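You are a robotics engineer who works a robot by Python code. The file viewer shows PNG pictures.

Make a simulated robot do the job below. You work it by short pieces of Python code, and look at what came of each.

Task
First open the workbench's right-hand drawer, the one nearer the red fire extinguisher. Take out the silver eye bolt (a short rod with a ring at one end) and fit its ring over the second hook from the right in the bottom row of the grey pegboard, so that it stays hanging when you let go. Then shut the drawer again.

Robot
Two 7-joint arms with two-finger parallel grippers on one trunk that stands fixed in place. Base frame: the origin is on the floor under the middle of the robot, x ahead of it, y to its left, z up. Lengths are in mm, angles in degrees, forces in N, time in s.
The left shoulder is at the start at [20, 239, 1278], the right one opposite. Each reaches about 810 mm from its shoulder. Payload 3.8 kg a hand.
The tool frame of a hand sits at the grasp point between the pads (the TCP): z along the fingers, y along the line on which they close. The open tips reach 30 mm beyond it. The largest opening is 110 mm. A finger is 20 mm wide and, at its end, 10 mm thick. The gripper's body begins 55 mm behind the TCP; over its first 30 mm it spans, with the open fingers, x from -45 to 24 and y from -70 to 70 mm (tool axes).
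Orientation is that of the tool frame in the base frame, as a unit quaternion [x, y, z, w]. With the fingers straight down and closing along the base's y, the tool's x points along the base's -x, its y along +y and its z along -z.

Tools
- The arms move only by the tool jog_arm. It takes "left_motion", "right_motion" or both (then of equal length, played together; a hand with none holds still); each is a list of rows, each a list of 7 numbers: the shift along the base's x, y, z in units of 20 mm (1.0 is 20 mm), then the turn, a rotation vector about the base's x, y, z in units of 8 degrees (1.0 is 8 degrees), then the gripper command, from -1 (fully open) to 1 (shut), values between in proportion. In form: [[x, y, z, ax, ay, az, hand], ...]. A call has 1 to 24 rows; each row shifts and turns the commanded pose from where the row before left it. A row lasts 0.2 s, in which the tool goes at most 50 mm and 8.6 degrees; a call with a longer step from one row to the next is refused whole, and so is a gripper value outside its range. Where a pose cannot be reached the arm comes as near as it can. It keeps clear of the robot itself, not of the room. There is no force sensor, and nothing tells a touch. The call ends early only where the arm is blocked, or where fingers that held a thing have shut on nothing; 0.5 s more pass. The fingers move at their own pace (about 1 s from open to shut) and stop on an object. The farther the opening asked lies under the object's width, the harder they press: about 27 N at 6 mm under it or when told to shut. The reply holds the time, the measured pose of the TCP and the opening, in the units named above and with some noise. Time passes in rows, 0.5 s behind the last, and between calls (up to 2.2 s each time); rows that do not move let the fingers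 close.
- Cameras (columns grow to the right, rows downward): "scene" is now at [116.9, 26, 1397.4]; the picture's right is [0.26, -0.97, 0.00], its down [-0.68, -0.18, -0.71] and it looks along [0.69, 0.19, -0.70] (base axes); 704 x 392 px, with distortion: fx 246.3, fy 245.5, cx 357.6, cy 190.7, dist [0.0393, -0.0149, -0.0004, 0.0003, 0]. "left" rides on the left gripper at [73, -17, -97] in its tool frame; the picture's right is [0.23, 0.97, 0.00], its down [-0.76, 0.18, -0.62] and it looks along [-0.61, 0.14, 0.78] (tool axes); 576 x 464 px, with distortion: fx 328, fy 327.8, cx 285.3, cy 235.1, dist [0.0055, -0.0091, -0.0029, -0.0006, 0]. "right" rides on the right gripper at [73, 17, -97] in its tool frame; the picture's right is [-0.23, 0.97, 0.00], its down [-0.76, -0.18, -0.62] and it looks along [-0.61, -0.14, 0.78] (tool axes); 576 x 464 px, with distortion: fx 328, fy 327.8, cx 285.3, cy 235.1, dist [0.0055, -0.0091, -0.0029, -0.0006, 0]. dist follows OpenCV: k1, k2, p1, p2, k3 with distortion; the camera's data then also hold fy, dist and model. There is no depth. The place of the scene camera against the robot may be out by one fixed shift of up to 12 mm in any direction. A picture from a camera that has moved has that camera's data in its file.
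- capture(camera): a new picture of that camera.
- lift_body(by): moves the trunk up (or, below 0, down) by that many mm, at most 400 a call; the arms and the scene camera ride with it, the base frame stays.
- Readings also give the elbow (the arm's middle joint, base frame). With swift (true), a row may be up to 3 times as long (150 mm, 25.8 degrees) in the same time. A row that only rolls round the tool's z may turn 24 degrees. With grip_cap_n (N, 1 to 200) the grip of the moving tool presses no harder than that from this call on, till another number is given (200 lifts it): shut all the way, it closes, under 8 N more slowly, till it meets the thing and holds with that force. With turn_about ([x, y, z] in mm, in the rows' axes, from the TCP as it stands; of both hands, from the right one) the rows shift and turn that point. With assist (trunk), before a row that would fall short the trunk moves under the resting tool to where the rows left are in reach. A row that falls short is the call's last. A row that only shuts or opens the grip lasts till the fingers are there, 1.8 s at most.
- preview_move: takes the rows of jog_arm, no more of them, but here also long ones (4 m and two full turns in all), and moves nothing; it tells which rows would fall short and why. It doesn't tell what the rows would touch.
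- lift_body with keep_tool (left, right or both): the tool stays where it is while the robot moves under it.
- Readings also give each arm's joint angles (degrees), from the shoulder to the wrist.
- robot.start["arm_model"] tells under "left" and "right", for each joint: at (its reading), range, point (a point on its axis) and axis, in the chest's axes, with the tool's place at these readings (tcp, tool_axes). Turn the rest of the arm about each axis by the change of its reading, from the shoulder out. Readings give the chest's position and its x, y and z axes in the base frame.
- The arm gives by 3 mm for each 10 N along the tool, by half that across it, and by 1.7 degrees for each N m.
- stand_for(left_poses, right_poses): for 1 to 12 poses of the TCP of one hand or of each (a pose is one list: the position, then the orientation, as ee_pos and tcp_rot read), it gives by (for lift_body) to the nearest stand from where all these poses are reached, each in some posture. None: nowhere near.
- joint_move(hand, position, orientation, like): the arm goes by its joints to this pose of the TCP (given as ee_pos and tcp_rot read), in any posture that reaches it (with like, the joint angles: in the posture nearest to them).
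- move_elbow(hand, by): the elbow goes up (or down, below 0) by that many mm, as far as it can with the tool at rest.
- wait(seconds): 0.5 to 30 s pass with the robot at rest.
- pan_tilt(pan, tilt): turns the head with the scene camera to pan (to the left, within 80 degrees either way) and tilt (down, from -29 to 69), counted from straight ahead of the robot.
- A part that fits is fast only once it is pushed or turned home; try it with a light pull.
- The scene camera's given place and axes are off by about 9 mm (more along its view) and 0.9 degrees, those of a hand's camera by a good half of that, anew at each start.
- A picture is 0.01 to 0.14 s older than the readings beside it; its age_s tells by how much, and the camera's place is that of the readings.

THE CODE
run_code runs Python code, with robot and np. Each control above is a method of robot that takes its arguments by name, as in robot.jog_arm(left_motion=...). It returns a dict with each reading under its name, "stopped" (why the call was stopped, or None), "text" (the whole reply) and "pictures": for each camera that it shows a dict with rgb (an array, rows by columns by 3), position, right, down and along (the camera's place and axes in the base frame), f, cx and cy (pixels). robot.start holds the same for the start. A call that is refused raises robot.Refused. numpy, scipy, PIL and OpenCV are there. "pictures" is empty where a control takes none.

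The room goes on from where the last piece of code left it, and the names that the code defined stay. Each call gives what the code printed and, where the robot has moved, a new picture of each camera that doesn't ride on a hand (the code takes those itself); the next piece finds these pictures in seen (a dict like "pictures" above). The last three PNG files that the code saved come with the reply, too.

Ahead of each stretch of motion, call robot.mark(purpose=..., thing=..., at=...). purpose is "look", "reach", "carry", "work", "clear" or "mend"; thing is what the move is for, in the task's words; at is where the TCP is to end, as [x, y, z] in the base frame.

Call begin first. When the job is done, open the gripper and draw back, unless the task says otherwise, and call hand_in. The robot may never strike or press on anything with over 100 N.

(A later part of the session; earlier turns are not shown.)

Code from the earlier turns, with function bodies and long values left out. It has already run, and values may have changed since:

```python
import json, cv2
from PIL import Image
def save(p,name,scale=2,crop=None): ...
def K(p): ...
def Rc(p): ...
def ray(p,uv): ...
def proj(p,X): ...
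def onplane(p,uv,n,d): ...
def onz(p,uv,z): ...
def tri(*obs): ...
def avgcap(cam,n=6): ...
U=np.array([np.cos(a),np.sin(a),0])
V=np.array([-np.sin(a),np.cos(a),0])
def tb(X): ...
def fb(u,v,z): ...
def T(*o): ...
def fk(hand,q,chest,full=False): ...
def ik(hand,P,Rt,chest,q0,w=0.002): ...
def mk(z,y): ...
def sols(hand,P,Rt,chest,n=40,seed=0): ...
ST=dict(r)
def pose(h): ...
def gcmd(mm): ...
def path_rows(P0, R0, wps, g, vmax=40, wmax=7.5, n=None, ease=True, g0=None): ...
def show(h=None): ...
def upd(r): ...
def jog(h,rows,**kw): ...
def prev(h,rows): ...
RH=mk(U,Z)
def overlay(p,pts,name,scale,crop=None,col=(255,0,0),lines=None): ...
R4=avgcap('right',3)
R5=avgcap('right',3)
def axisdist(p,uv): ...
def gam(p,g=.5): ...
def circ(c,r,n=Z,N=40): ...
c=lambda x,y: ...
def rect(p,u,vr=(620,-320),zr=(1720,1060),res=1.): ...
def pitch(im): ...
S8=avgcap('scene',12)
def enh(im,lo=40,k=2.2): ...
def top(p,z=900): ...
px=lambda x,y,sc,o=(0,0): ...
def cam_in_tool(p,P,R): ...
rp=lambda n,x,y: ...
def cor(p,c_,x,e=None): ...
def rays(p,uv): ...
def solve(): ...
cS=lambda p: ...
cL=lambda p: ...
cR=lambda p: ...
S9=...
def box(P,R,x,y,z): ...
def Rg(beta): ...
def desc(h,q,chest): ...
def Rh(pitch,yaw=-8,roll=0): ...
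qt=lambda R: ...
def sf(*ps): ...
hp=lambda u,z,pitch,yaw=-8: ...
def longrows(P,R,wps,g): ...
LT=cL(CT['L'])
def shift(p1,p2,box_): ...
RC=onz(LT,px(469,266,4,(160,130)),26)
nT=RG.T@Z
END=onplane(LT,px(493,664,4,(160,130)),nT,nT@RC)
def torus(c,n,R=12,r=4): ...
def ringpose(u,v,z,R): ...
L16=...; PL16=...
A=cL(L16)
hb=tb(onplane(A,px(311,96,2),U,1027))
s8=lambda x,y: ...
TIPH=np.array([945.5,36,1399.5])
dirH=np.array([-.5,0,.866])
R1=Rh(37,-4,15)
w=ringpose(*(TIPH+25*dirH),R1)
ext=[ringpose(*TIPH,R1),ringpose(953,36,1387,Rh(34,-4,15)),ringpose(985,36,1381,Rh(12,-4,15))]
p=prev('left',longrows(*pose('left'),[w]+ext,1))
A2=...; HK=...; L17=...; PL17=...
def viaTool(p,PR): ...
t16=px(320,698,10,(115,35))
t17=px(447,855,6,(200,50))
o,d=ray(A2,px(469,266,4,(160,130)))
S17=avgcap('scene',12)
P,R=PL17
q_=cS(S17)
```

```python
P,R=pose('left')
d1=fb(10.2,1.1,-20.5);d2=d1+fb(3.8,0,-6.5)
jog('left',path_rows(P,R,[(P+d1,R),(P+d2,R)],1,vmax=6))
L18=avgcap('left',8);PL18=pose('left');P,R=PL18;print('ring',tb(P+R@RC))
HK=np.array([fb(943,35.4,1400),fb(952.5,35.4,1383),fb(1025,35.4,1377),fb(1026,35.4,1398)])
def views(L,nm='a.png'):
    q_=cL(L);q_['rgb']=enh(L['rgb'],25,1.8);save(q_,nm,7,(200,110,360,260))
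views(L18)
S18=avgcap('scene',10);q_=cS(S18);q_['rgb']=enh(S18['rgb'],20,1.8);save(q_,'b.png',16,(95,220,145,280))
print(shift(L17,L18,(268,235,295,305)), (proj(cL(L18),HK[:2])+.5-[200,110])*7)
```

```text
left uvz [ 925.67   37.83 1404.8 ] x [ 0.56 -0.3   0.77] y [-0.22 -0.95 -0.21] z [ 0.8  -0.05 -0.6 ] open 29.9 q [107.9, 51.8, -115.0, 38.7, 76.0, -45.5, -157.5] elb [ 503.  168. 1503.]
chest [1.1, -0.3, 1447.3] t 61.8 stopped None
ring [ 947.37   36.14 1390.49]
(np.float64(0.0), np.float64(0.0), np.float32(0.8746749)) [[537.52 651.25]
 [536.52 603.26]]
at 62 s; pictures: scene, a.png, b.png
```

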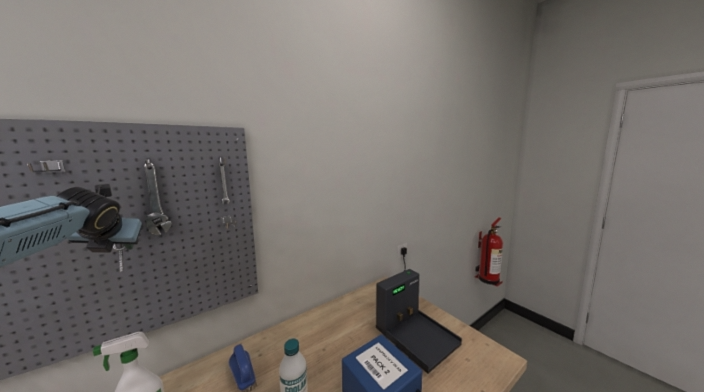

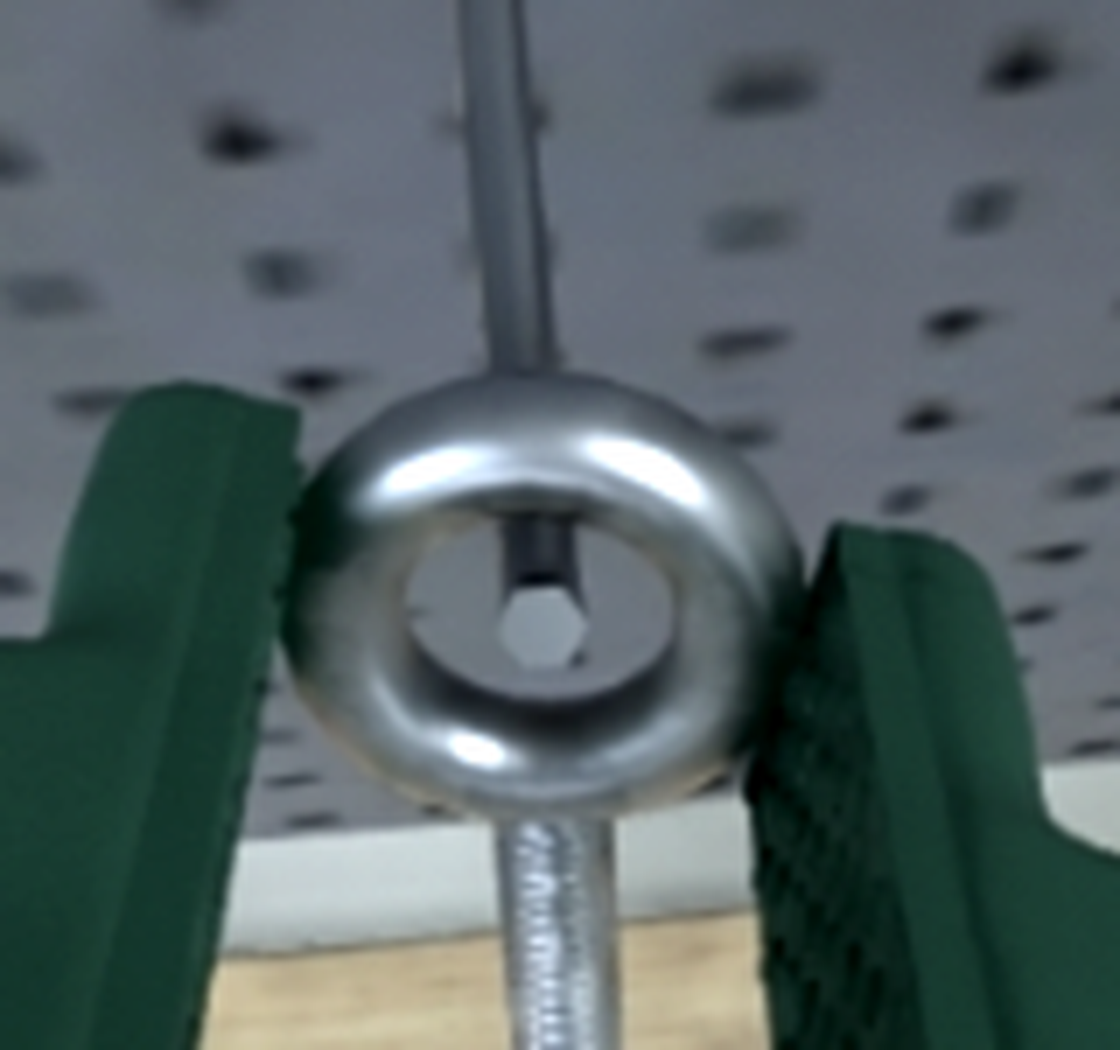

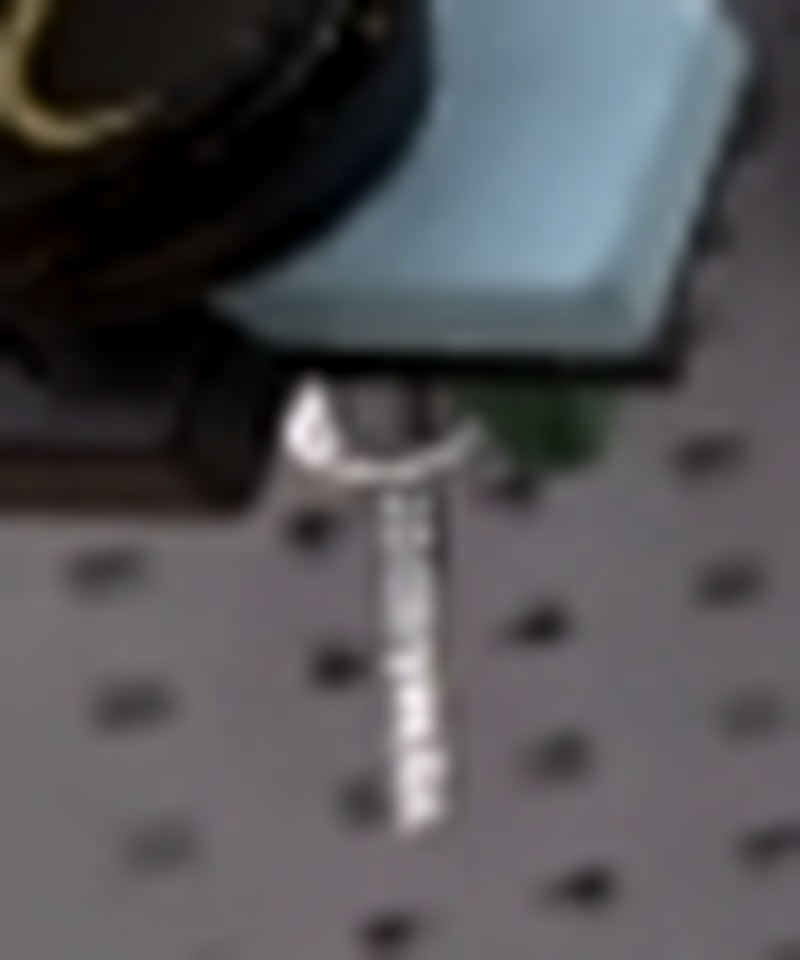

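```python
wps=[ringpose(953.3,35.9,1382,Rh(34,-4,15)),ringpose(965,35.9,1380.5,Rh(25,-4,15))]
rows=path_rows(*pose('left'),wps,1,vmax=4,wmax=2)
p=prev('left',rows)
if 'every row' in p['text']:
    jog('left',rows)
    L19=avgcap('left',8);PL19=pose('left');P,R=PL19;print('ring',tb(P+R@RC))
    views(L19)
    print(shift(L17,L19,(268,235,295,305)), (proj(cL(L19),HK[:2])+.5-[200,110])*7)
```

```text
8 every row is in reach
left uvz [ 940.73   39.03 1393.1 ] x [ 0.39 -0.29  0.88] y [-0.18 -0.96 -0.23] z [ 0.9  -0.07 -0.42] open 29.9 q [107.2, 54.2, -122.7, 45.1, 58.9, -32.8, -136.0] elb [ 503.  185. 1492.]
chest [1.0, -0.2, 1447.3] t 63.9 stopped None
ring [ 964.88   37.   1383.54]
(np.float64(0.75), np.float64(5.25), np.float32(0.26054165)) [[600.56 827.4 ]
 [591.17 820.  ]]
at 64 s; pictures: scene, a.png
```

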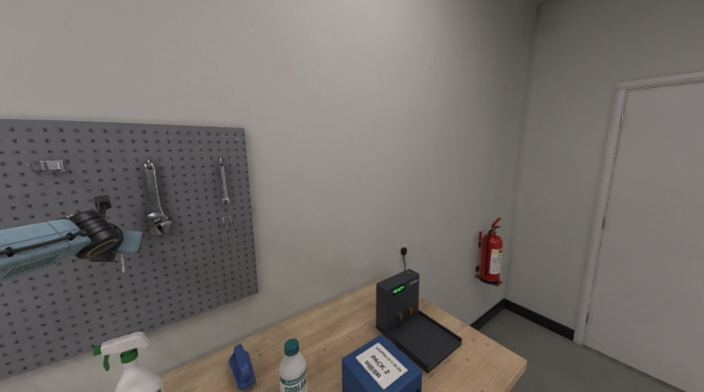

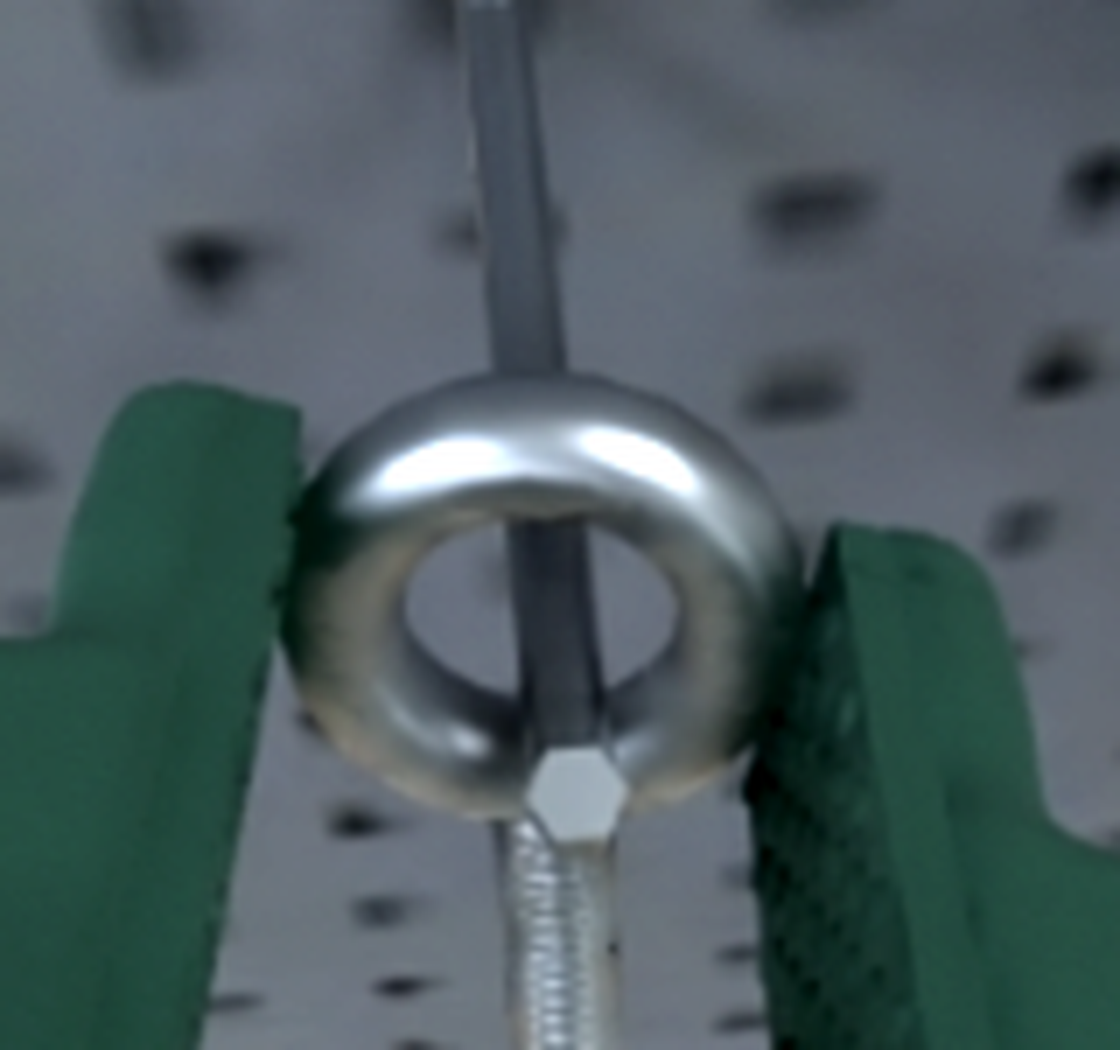

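```python
wps=[ringpose(978,36,1380,Rh(16,-3.5,15)),ringpose(990,36,1377.5,Rh(8,-3,15))]
rows=path_rows(*pose('left'),wps,1,vmax=5,wmax=2.8)
p=prev('left',rows)
if 'every row' in p['text']:
    jog('left',rows)
    L20=avgcap('left',8);PL20=pose('left');P,R=PL20;print('ring',tb(P+R@RC),'shank',tb(R@(END-RC))/71)
    q_=cL(L20);q_['rgb']=enh(L20['rgb'],25,1.8);overlay(q_,[],'a.png',5,(180,90,380,320),lines=[HK])
```

```text
7 every row is in reach
left uvz [ 962.94   36.77 1377.6 ] x [ 0.12 -0.26  0.96] y [-0.08 -0.96 -0.26] z [ 0.99 -0.05 -0.14] open 29.9 q [94.4, 52.4, -114.2, 39.7, 13.9, -26.9, -96.4] elb [ 505.  169. 1451.]
chest [-0.1, -1.3, 1446.9] t 65.5 stopped None
ring [ 988.86   35.24 1375.59] shank [-0.02 -0.   -1.  ]
at 66 s; pictures: scene, a.png
```

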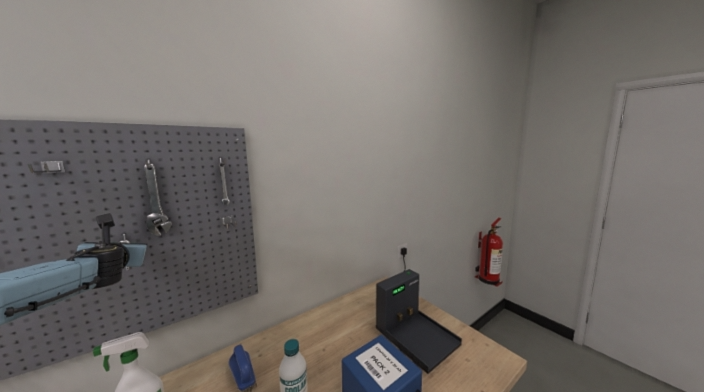

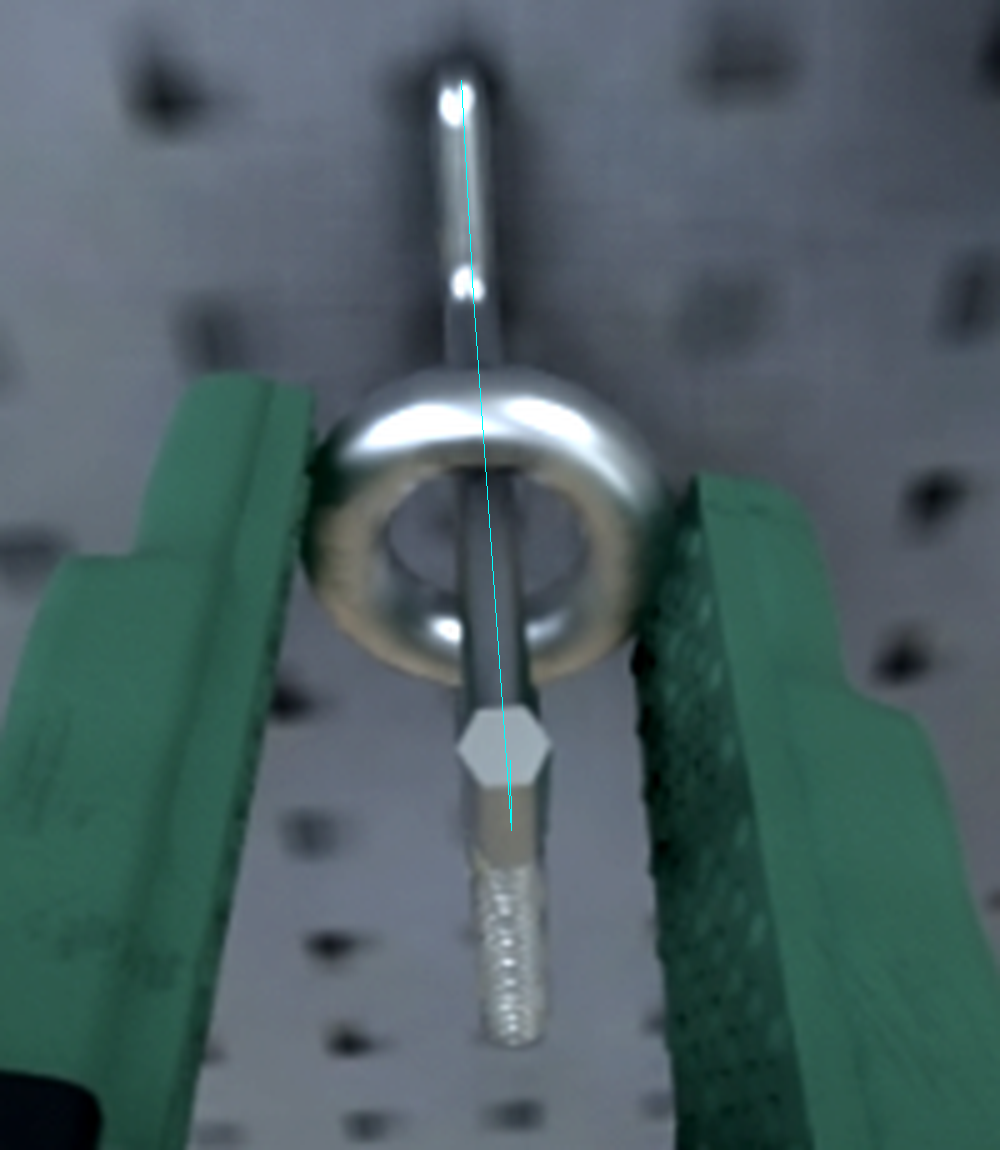

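```python
P,R=pose('left')
robot.mark(purpose='clear',thing='silver eye bolt',at=(P-110*U).tolist())
rows=[[0,0,0,0,0,0,gcmd(52)]]+path_rows(P,R,[(P-110*U,R)],gcmd(52),vmax=22)
p=prev('left',rows)
if 'every row' in p['text']:
    jog('left',rows)
    L21=avgcap('left',4);save(L21,'a.png',2)
```

```text
7 every row is in reach
left uvz [ 853.97   35.85 1378.4 ] x [ 0.12 -0.26  0.96] y [-0.08 -0.96 -0.26] z [ 0.99 -0.05 -0.14] open 52.1 q [101.4, 71.8, -112.6, 85.2, 6.1, -53.7, -96.6] elb [ 480.  277. 1459.]
chest [0.1, -0.8, 1446.9] t 67.6 stopped None
at 68 s; pictures: scene, a.png
```

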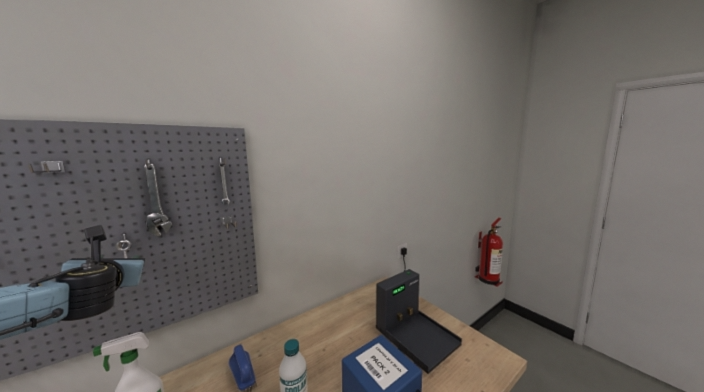

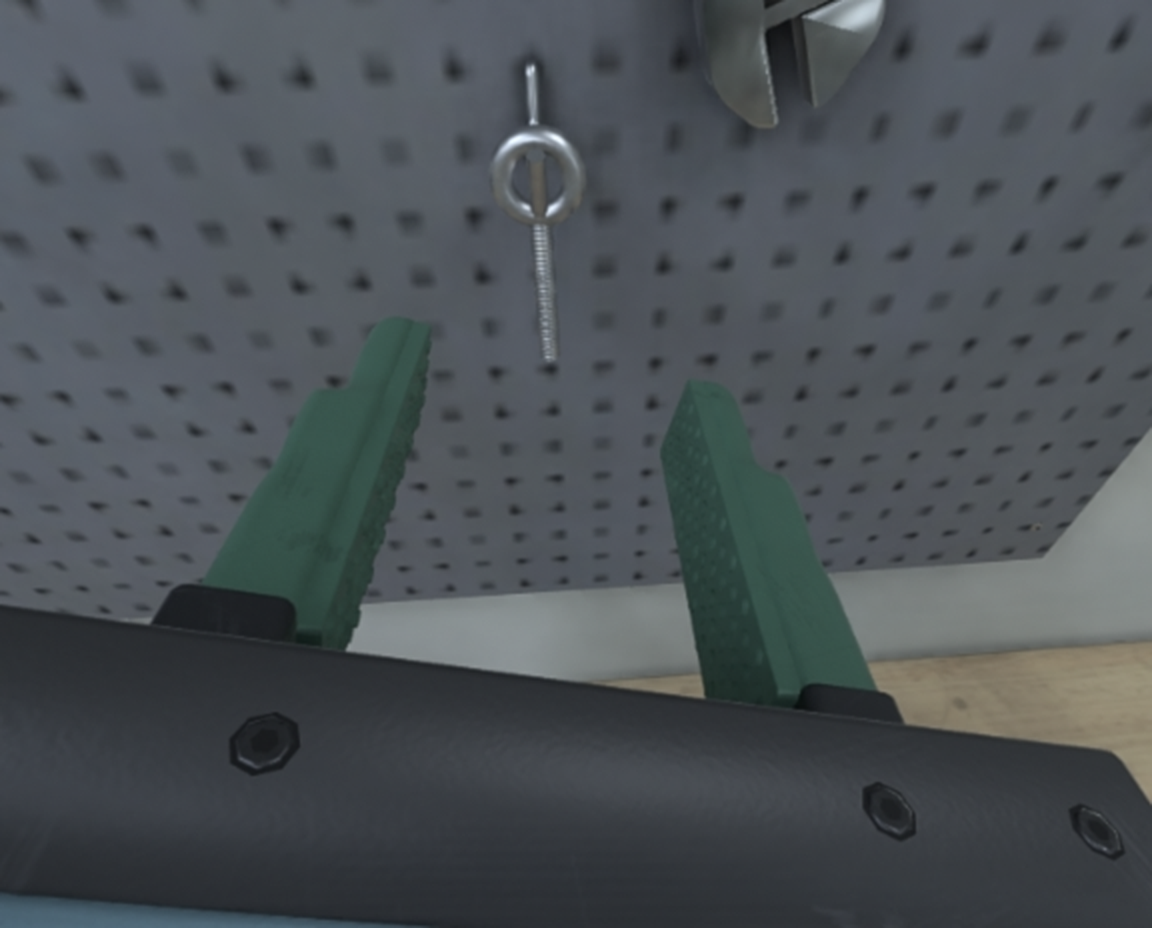

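```python
P,R=pose('left')
w=(fb(700,-20,1440),Rh(10,-25,15))
rows=path_rows(P,R,[w],gcmd(80),vmax=35)
p=prev('left',rows)
if 'every row' in p['text']:
    robot.mark(purpose='clear',thing='silver eye bolt',at=w[0].tolist())
    jog('left',rows)
    robot.mark(purpose='reach',thing="right-hand drawer's handle",at=fb(38,-452,799).tolist())
    upd(robot.pan_tilt(pan=0,tilt=50))
    upd(robot.lift_body(by=-268));show()
    R22=avgcap('right',2);save(R22,'a.png',1.5)
```

```text
6 every row is in reach
left uvz [ 697.49  -22.91 1439.3 ] x [ 0.05 -0.31  0.95] y [-0.44 -0.86 -0.26] z [ 0.9  -0.41 -0.18] open 79.9 q [108.8, 85.5, -104.7, 120.5, 17.5, -56.6, -115.5] elb [ 448.  345. 1458.]
chest [0.1, -0.9, 1446.9] t 69.4 stopped None
left uvz [ 696.78  -22.91 1172.1 ] x [ 0.05 -0.31  0.95] y [-0.44 -0.86 -0.26] z [ 0.9  -0.41 -0.18] open 79.9 q [113.4, 85.5, -109.6, 120.7, 17.4, -56.5, -114.9] elb [ 447.  344. 1190.]
right uvz [ -22.06 -454.25  800.9 ] x [ 0.  1. -0.] y [-0.01  0.    1.  ] z [ 1.   -0.    0.01] open 45.1 q [-1.6, 72.3, -60.8, 93.3, -141.2, -56.6, -83.0] elb [-361. -403. 1057.]
chest [-0.1, 0.6, 1179.9] t 74.8 stopped None
at 75 s; pictures: scene, a.png
```

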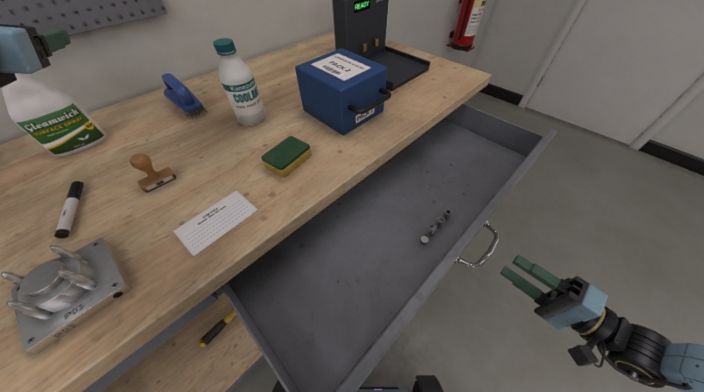

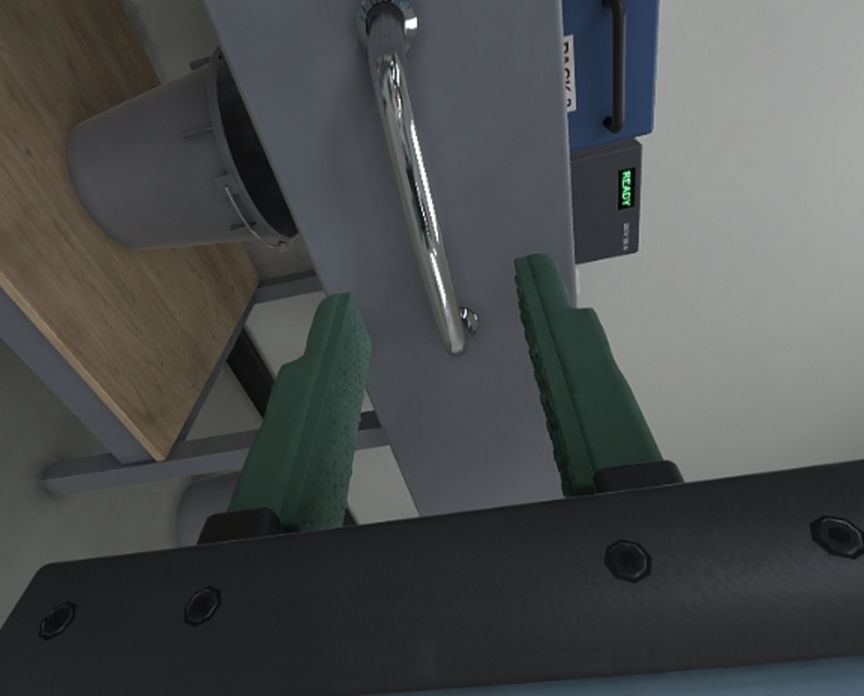

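```python
S22=avgcap('scene',4)
print('front now',tb(onz(cS(S22),(556,132),856)),'before',tb(onz(cS(S9),px(1210,175,2),856)))
P,R=pose('right')
g=fb(38.5,-452.3,799)
rows=path_rows(P,R,[(g,RH)],gcmd(45),vmax=22)
push=path_rows(g,RH,[(fb(362,-452,798.7),RH)],1,vmax=18)
p=prev('right',rows+push)
if 'every row' in p['text']:
    jog('right',rows+[[0,0,0,0,0,0,1]])
    R23=avgcap('right',2);save(R23,'a.png',1.5)
    print('grip vs first grip',shift(R5,R23,(225,16,290,70)))
    if 8<ST['right_opening']<15:
        robot.mark(purpose='work',thing='right-hand drawer',at=fb(359,-452,798.7).tolist())
        P,R=pose('right');D=fb(361,-451.8,798.7)-P
        w=np.array([5,10,15]+[19]*14+[14,10,6,4,2.]);w/=w.sum()
        jog('right',[list(D*k/20)+[0,0,0,1] for k in w])
        R24=avgcap('right',3);save(R24,'b.png',1.5)
```

```text
front now [  88.13 -890.16  856.  ] before [  87.25 -895.72  856.  ]
22 every row is in reach
right uvz [  38.61 -451.7   799.5 ] x [0. 1. 0.] y [ 0. -0.  1.] z [ 1. -0. -0.] open 11.1 q [4.1, 66.2, -60.0, 94.0, -142.5, -47.1, -82.1] elb [-338. -401. 1026.]
chest [-0.2, 0.6, 1179.9] t 76.8 stopped None
grip vs first grip (np.float64(-0.75), np.float64(-3.25), np.float32(0.84137183))
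right uvz [ 354.97 -451.98  797.9 ] x [0. 1. 0.] y [ 0. -0.  1.] z [ 1. -0. -0.] open 11.1 q [40.0, 24.3, -74.3, 60.5, -140.7, -27.7, -78.3] elb [ -87. -400.  953.]
chest [-1.9, -0.7, 1178.3] t 81.6 stopped None
at 82 s; pictures: scene, a.png, b.png
```

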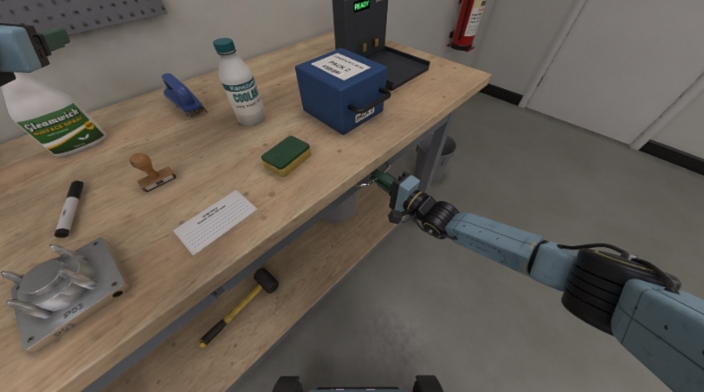

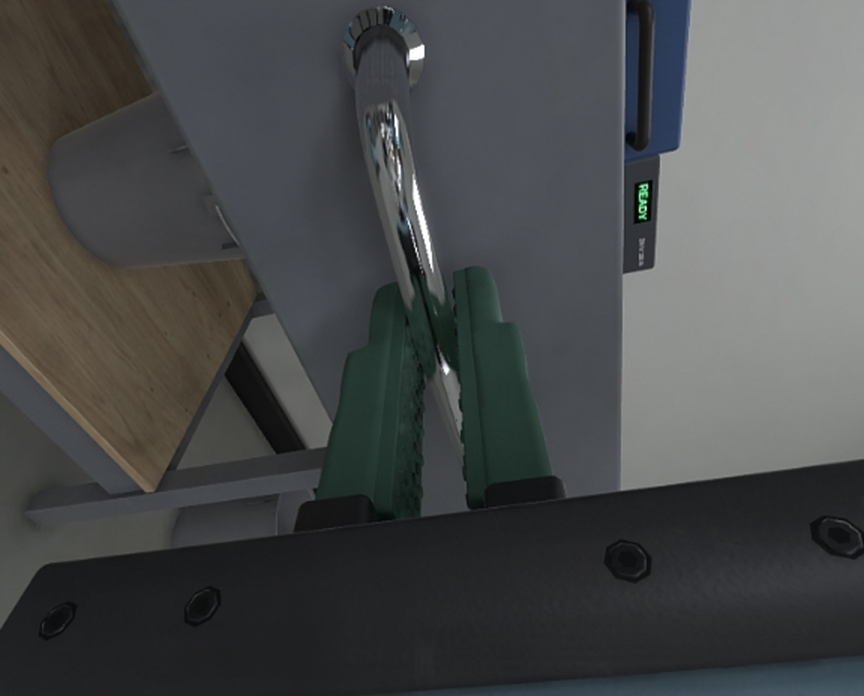

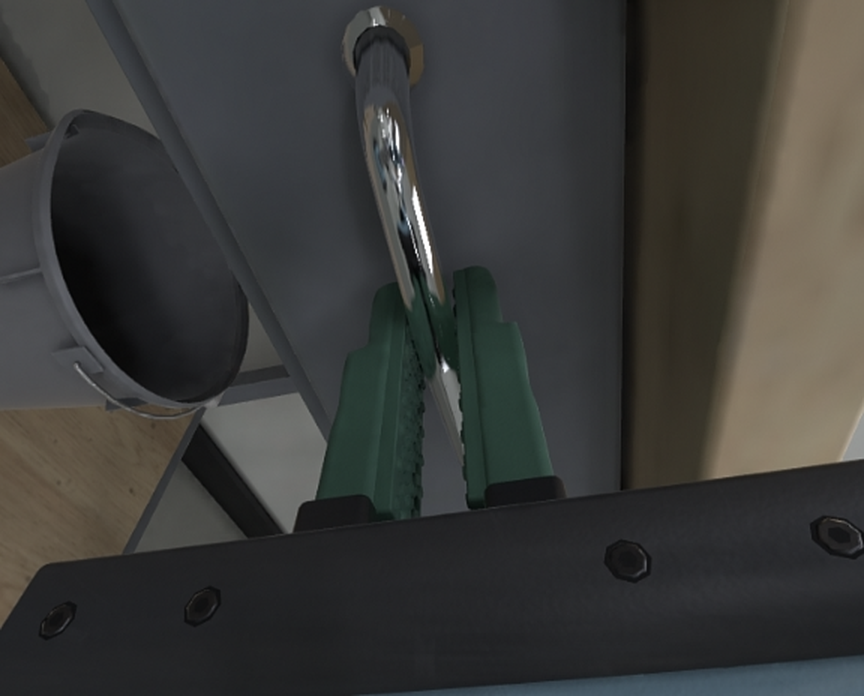

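```python
def edges(p,y):
    g=cv2.GaussianBlur(p['rgb'].astype(np.float32).mean(2),(0,0),1)[y-3:y+4].mean(0);dg=np.gradient(g)
    return 400+dg[400:430].argmin(),450+dg[450:560].argmax()
for nm,p in(('start',R4),('now',R24)):
    c=cR(p);print(nm,tb(c['position']))
    for y in(60,150,280):
        e=edges(p,y);print('  ',e,tb(onz(c,(e[0],y),856)),tb(onz(c,(e[1],y),863)))
Image.fromarray(np.hstack([gam(R4,.7)['rgb'],gam(R24,.7)['rgb']])).resize((1498,603)).save('a.png')
```

```text
start [ 266.54 -374.6   815.31]
   (np.int64(417), np.int64(530)) [ 402.02 -409.56  856.  ] [ 345.98 -400.64  863.  ]
   (np.int64(415), np.int64(512)) [ 403.15 -446.02  856.  ] [ 345.93 -421.73  863.  ]
   (np.int64(426), np.int64(486)) [ 382.43 -507.68  856.  ] [ 345.46 -469.85  863.  ]
now [ 263.89 -374.08  814.12]
   (np.int64(416), np.int64(510)) [ 404.71 -411.6   856.  ] [ 353.2  -403.15  863.  ]
   (np.int64(415), np.int64(506)) [ 404.72 -449.2   856.  ] [ 347.77 -424.52  863.  ]
   (np.int64(414), np.int64(482)) [ 403.68 -535.55  856.  ] [ 346.85 -475.59  863.  ]
at 82 s; pictures: a.png
```

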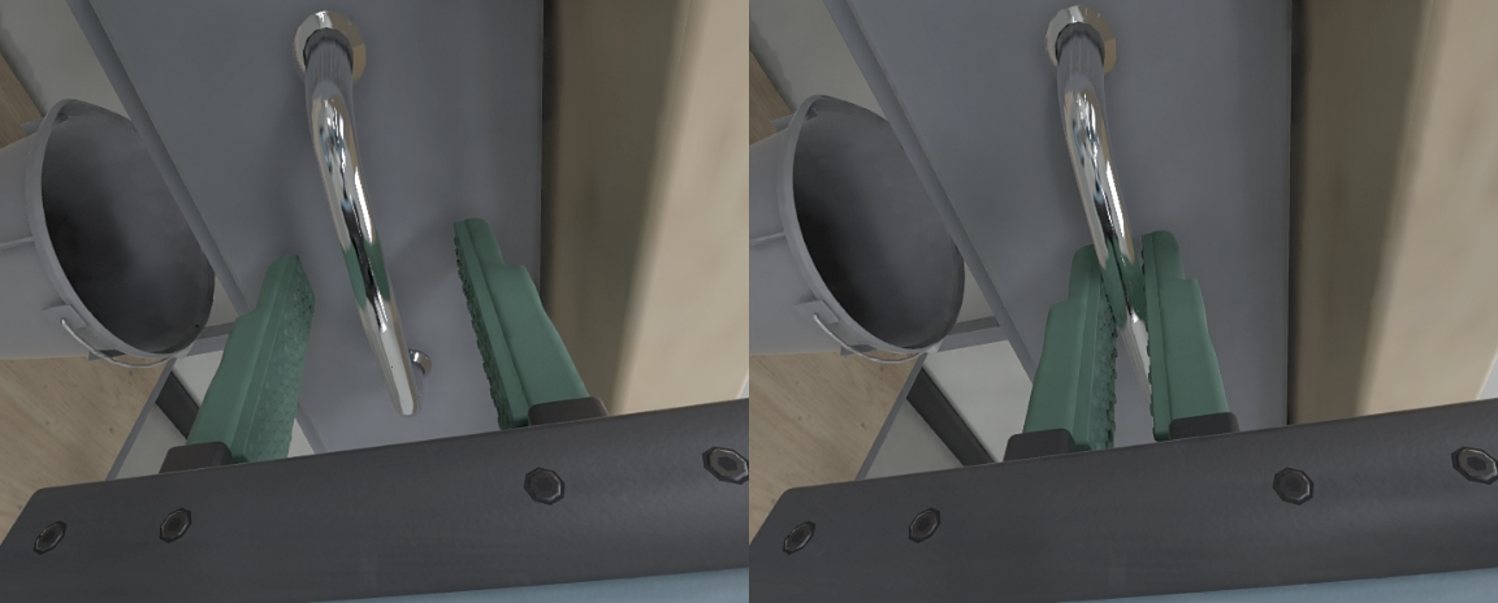

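```python
P,R=pose('right')
robot.mark(purpose='clear',thing='right-hand drawer',at=fb(230,-452,800).tolist())
rows=[[0,0,0,0,0,0,gcmd(50)]]+path_rows(P,R,[(fb(230,-452,800),RH)],gcmd(50),vmax=28)
for w_ in rows[-3:]: w_[6]=gcmd(90)
jog('right',rows)
upd(robot.pan_tilt(pan=14,tilt=20))
S25=avgcap('scene',6);R25=avgcap('right',3)
save(S25,'a.png',2);save(R25,'b.png',1.5)
c=proj(cS(S25),fb(990,35,1360))[0].astype(int)
save(S25,'c.png',6,(max(0,c[0]-110),max(0,c[1]-70),c[0]+130,c[1]+50))
```

```text
right uvz [ 234.41 -452.34  802.4 ] x [-0.  1.  0.] y [ 0. -0.  1.] z [ 1.  0. -0.] open 90.3 q [28.1, 43.8, -69.1, 83.4, -137.8, -28.4, -84.5] elb [-209. -418.  962.]
chest [0.5, 0.0, 1178.4] t 83.6 stopped None
at 85 s; pictures: scene, a.png, b.png, c.png
```

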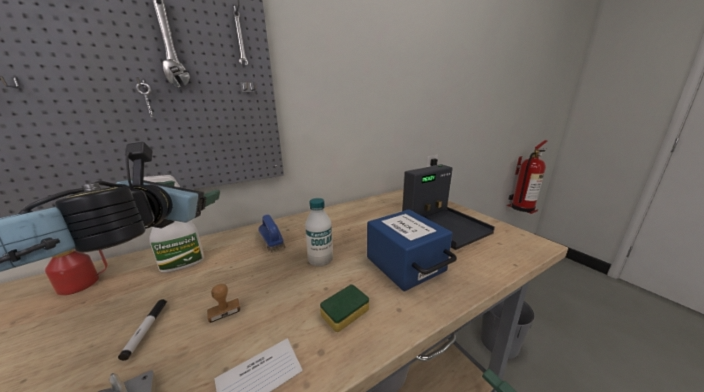

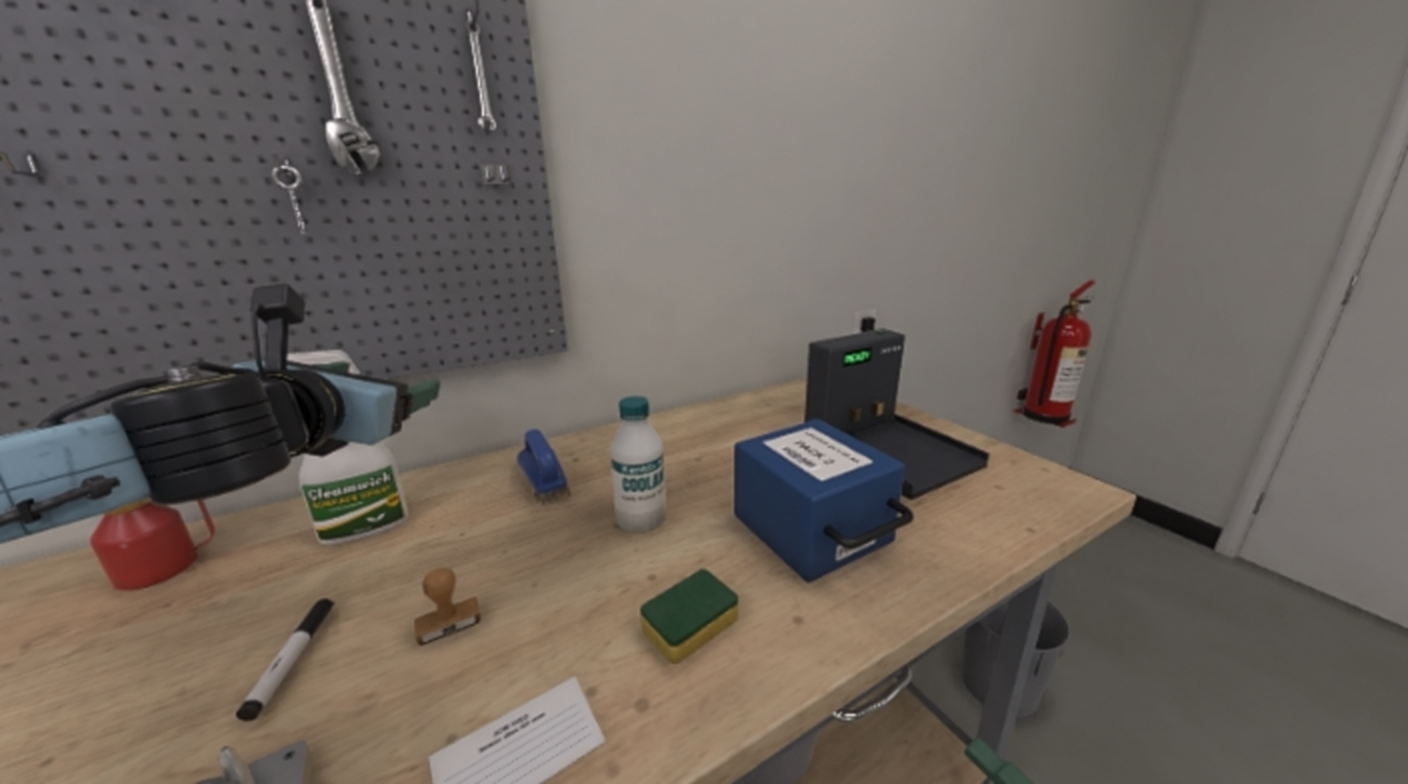

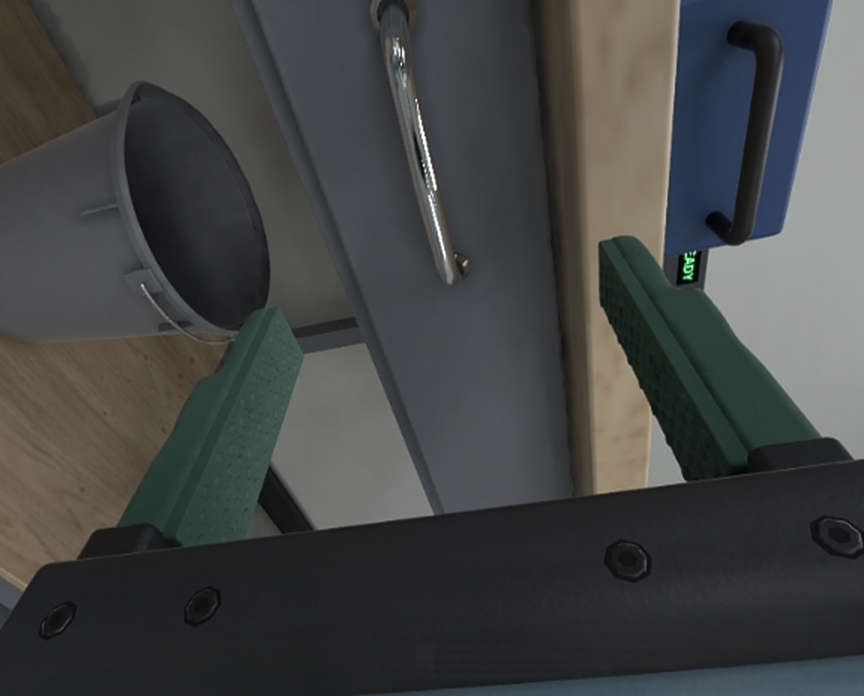

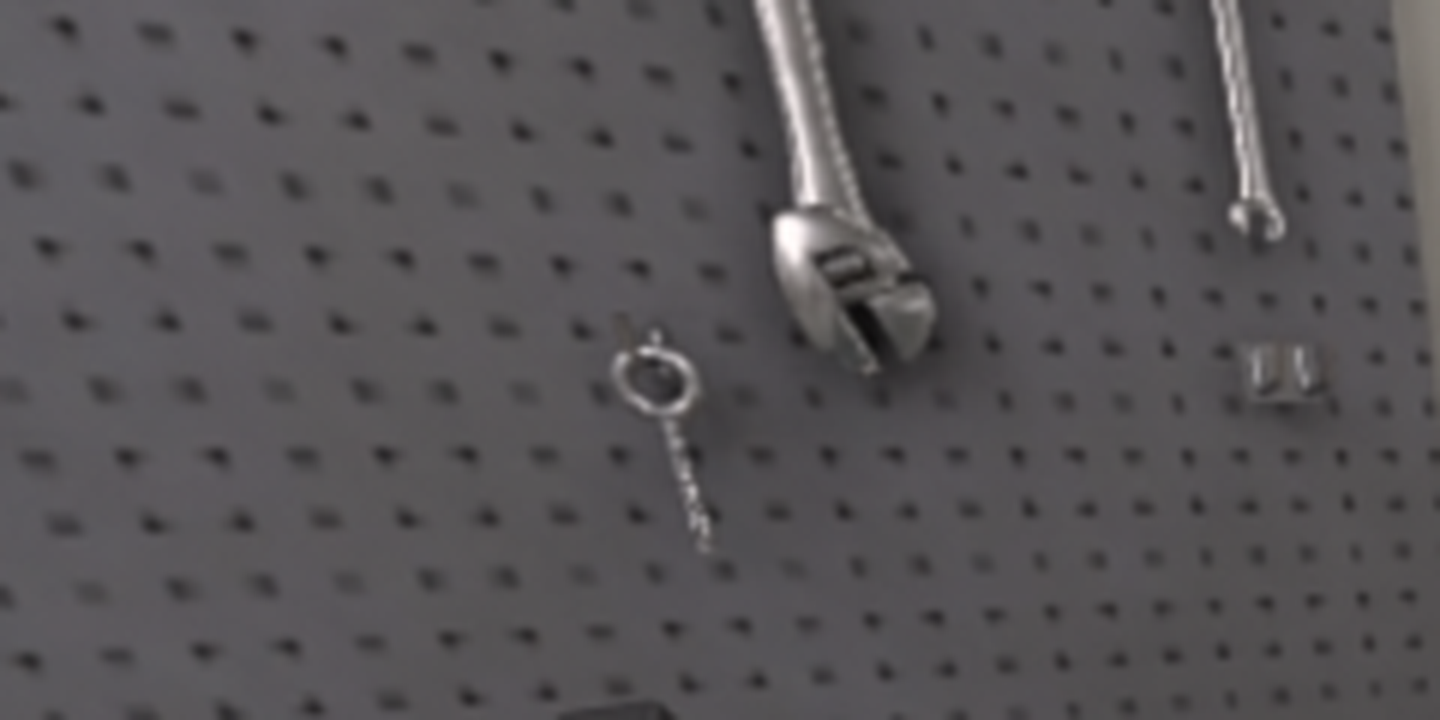

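Request:
hand_in()

```text
Handed in.
```

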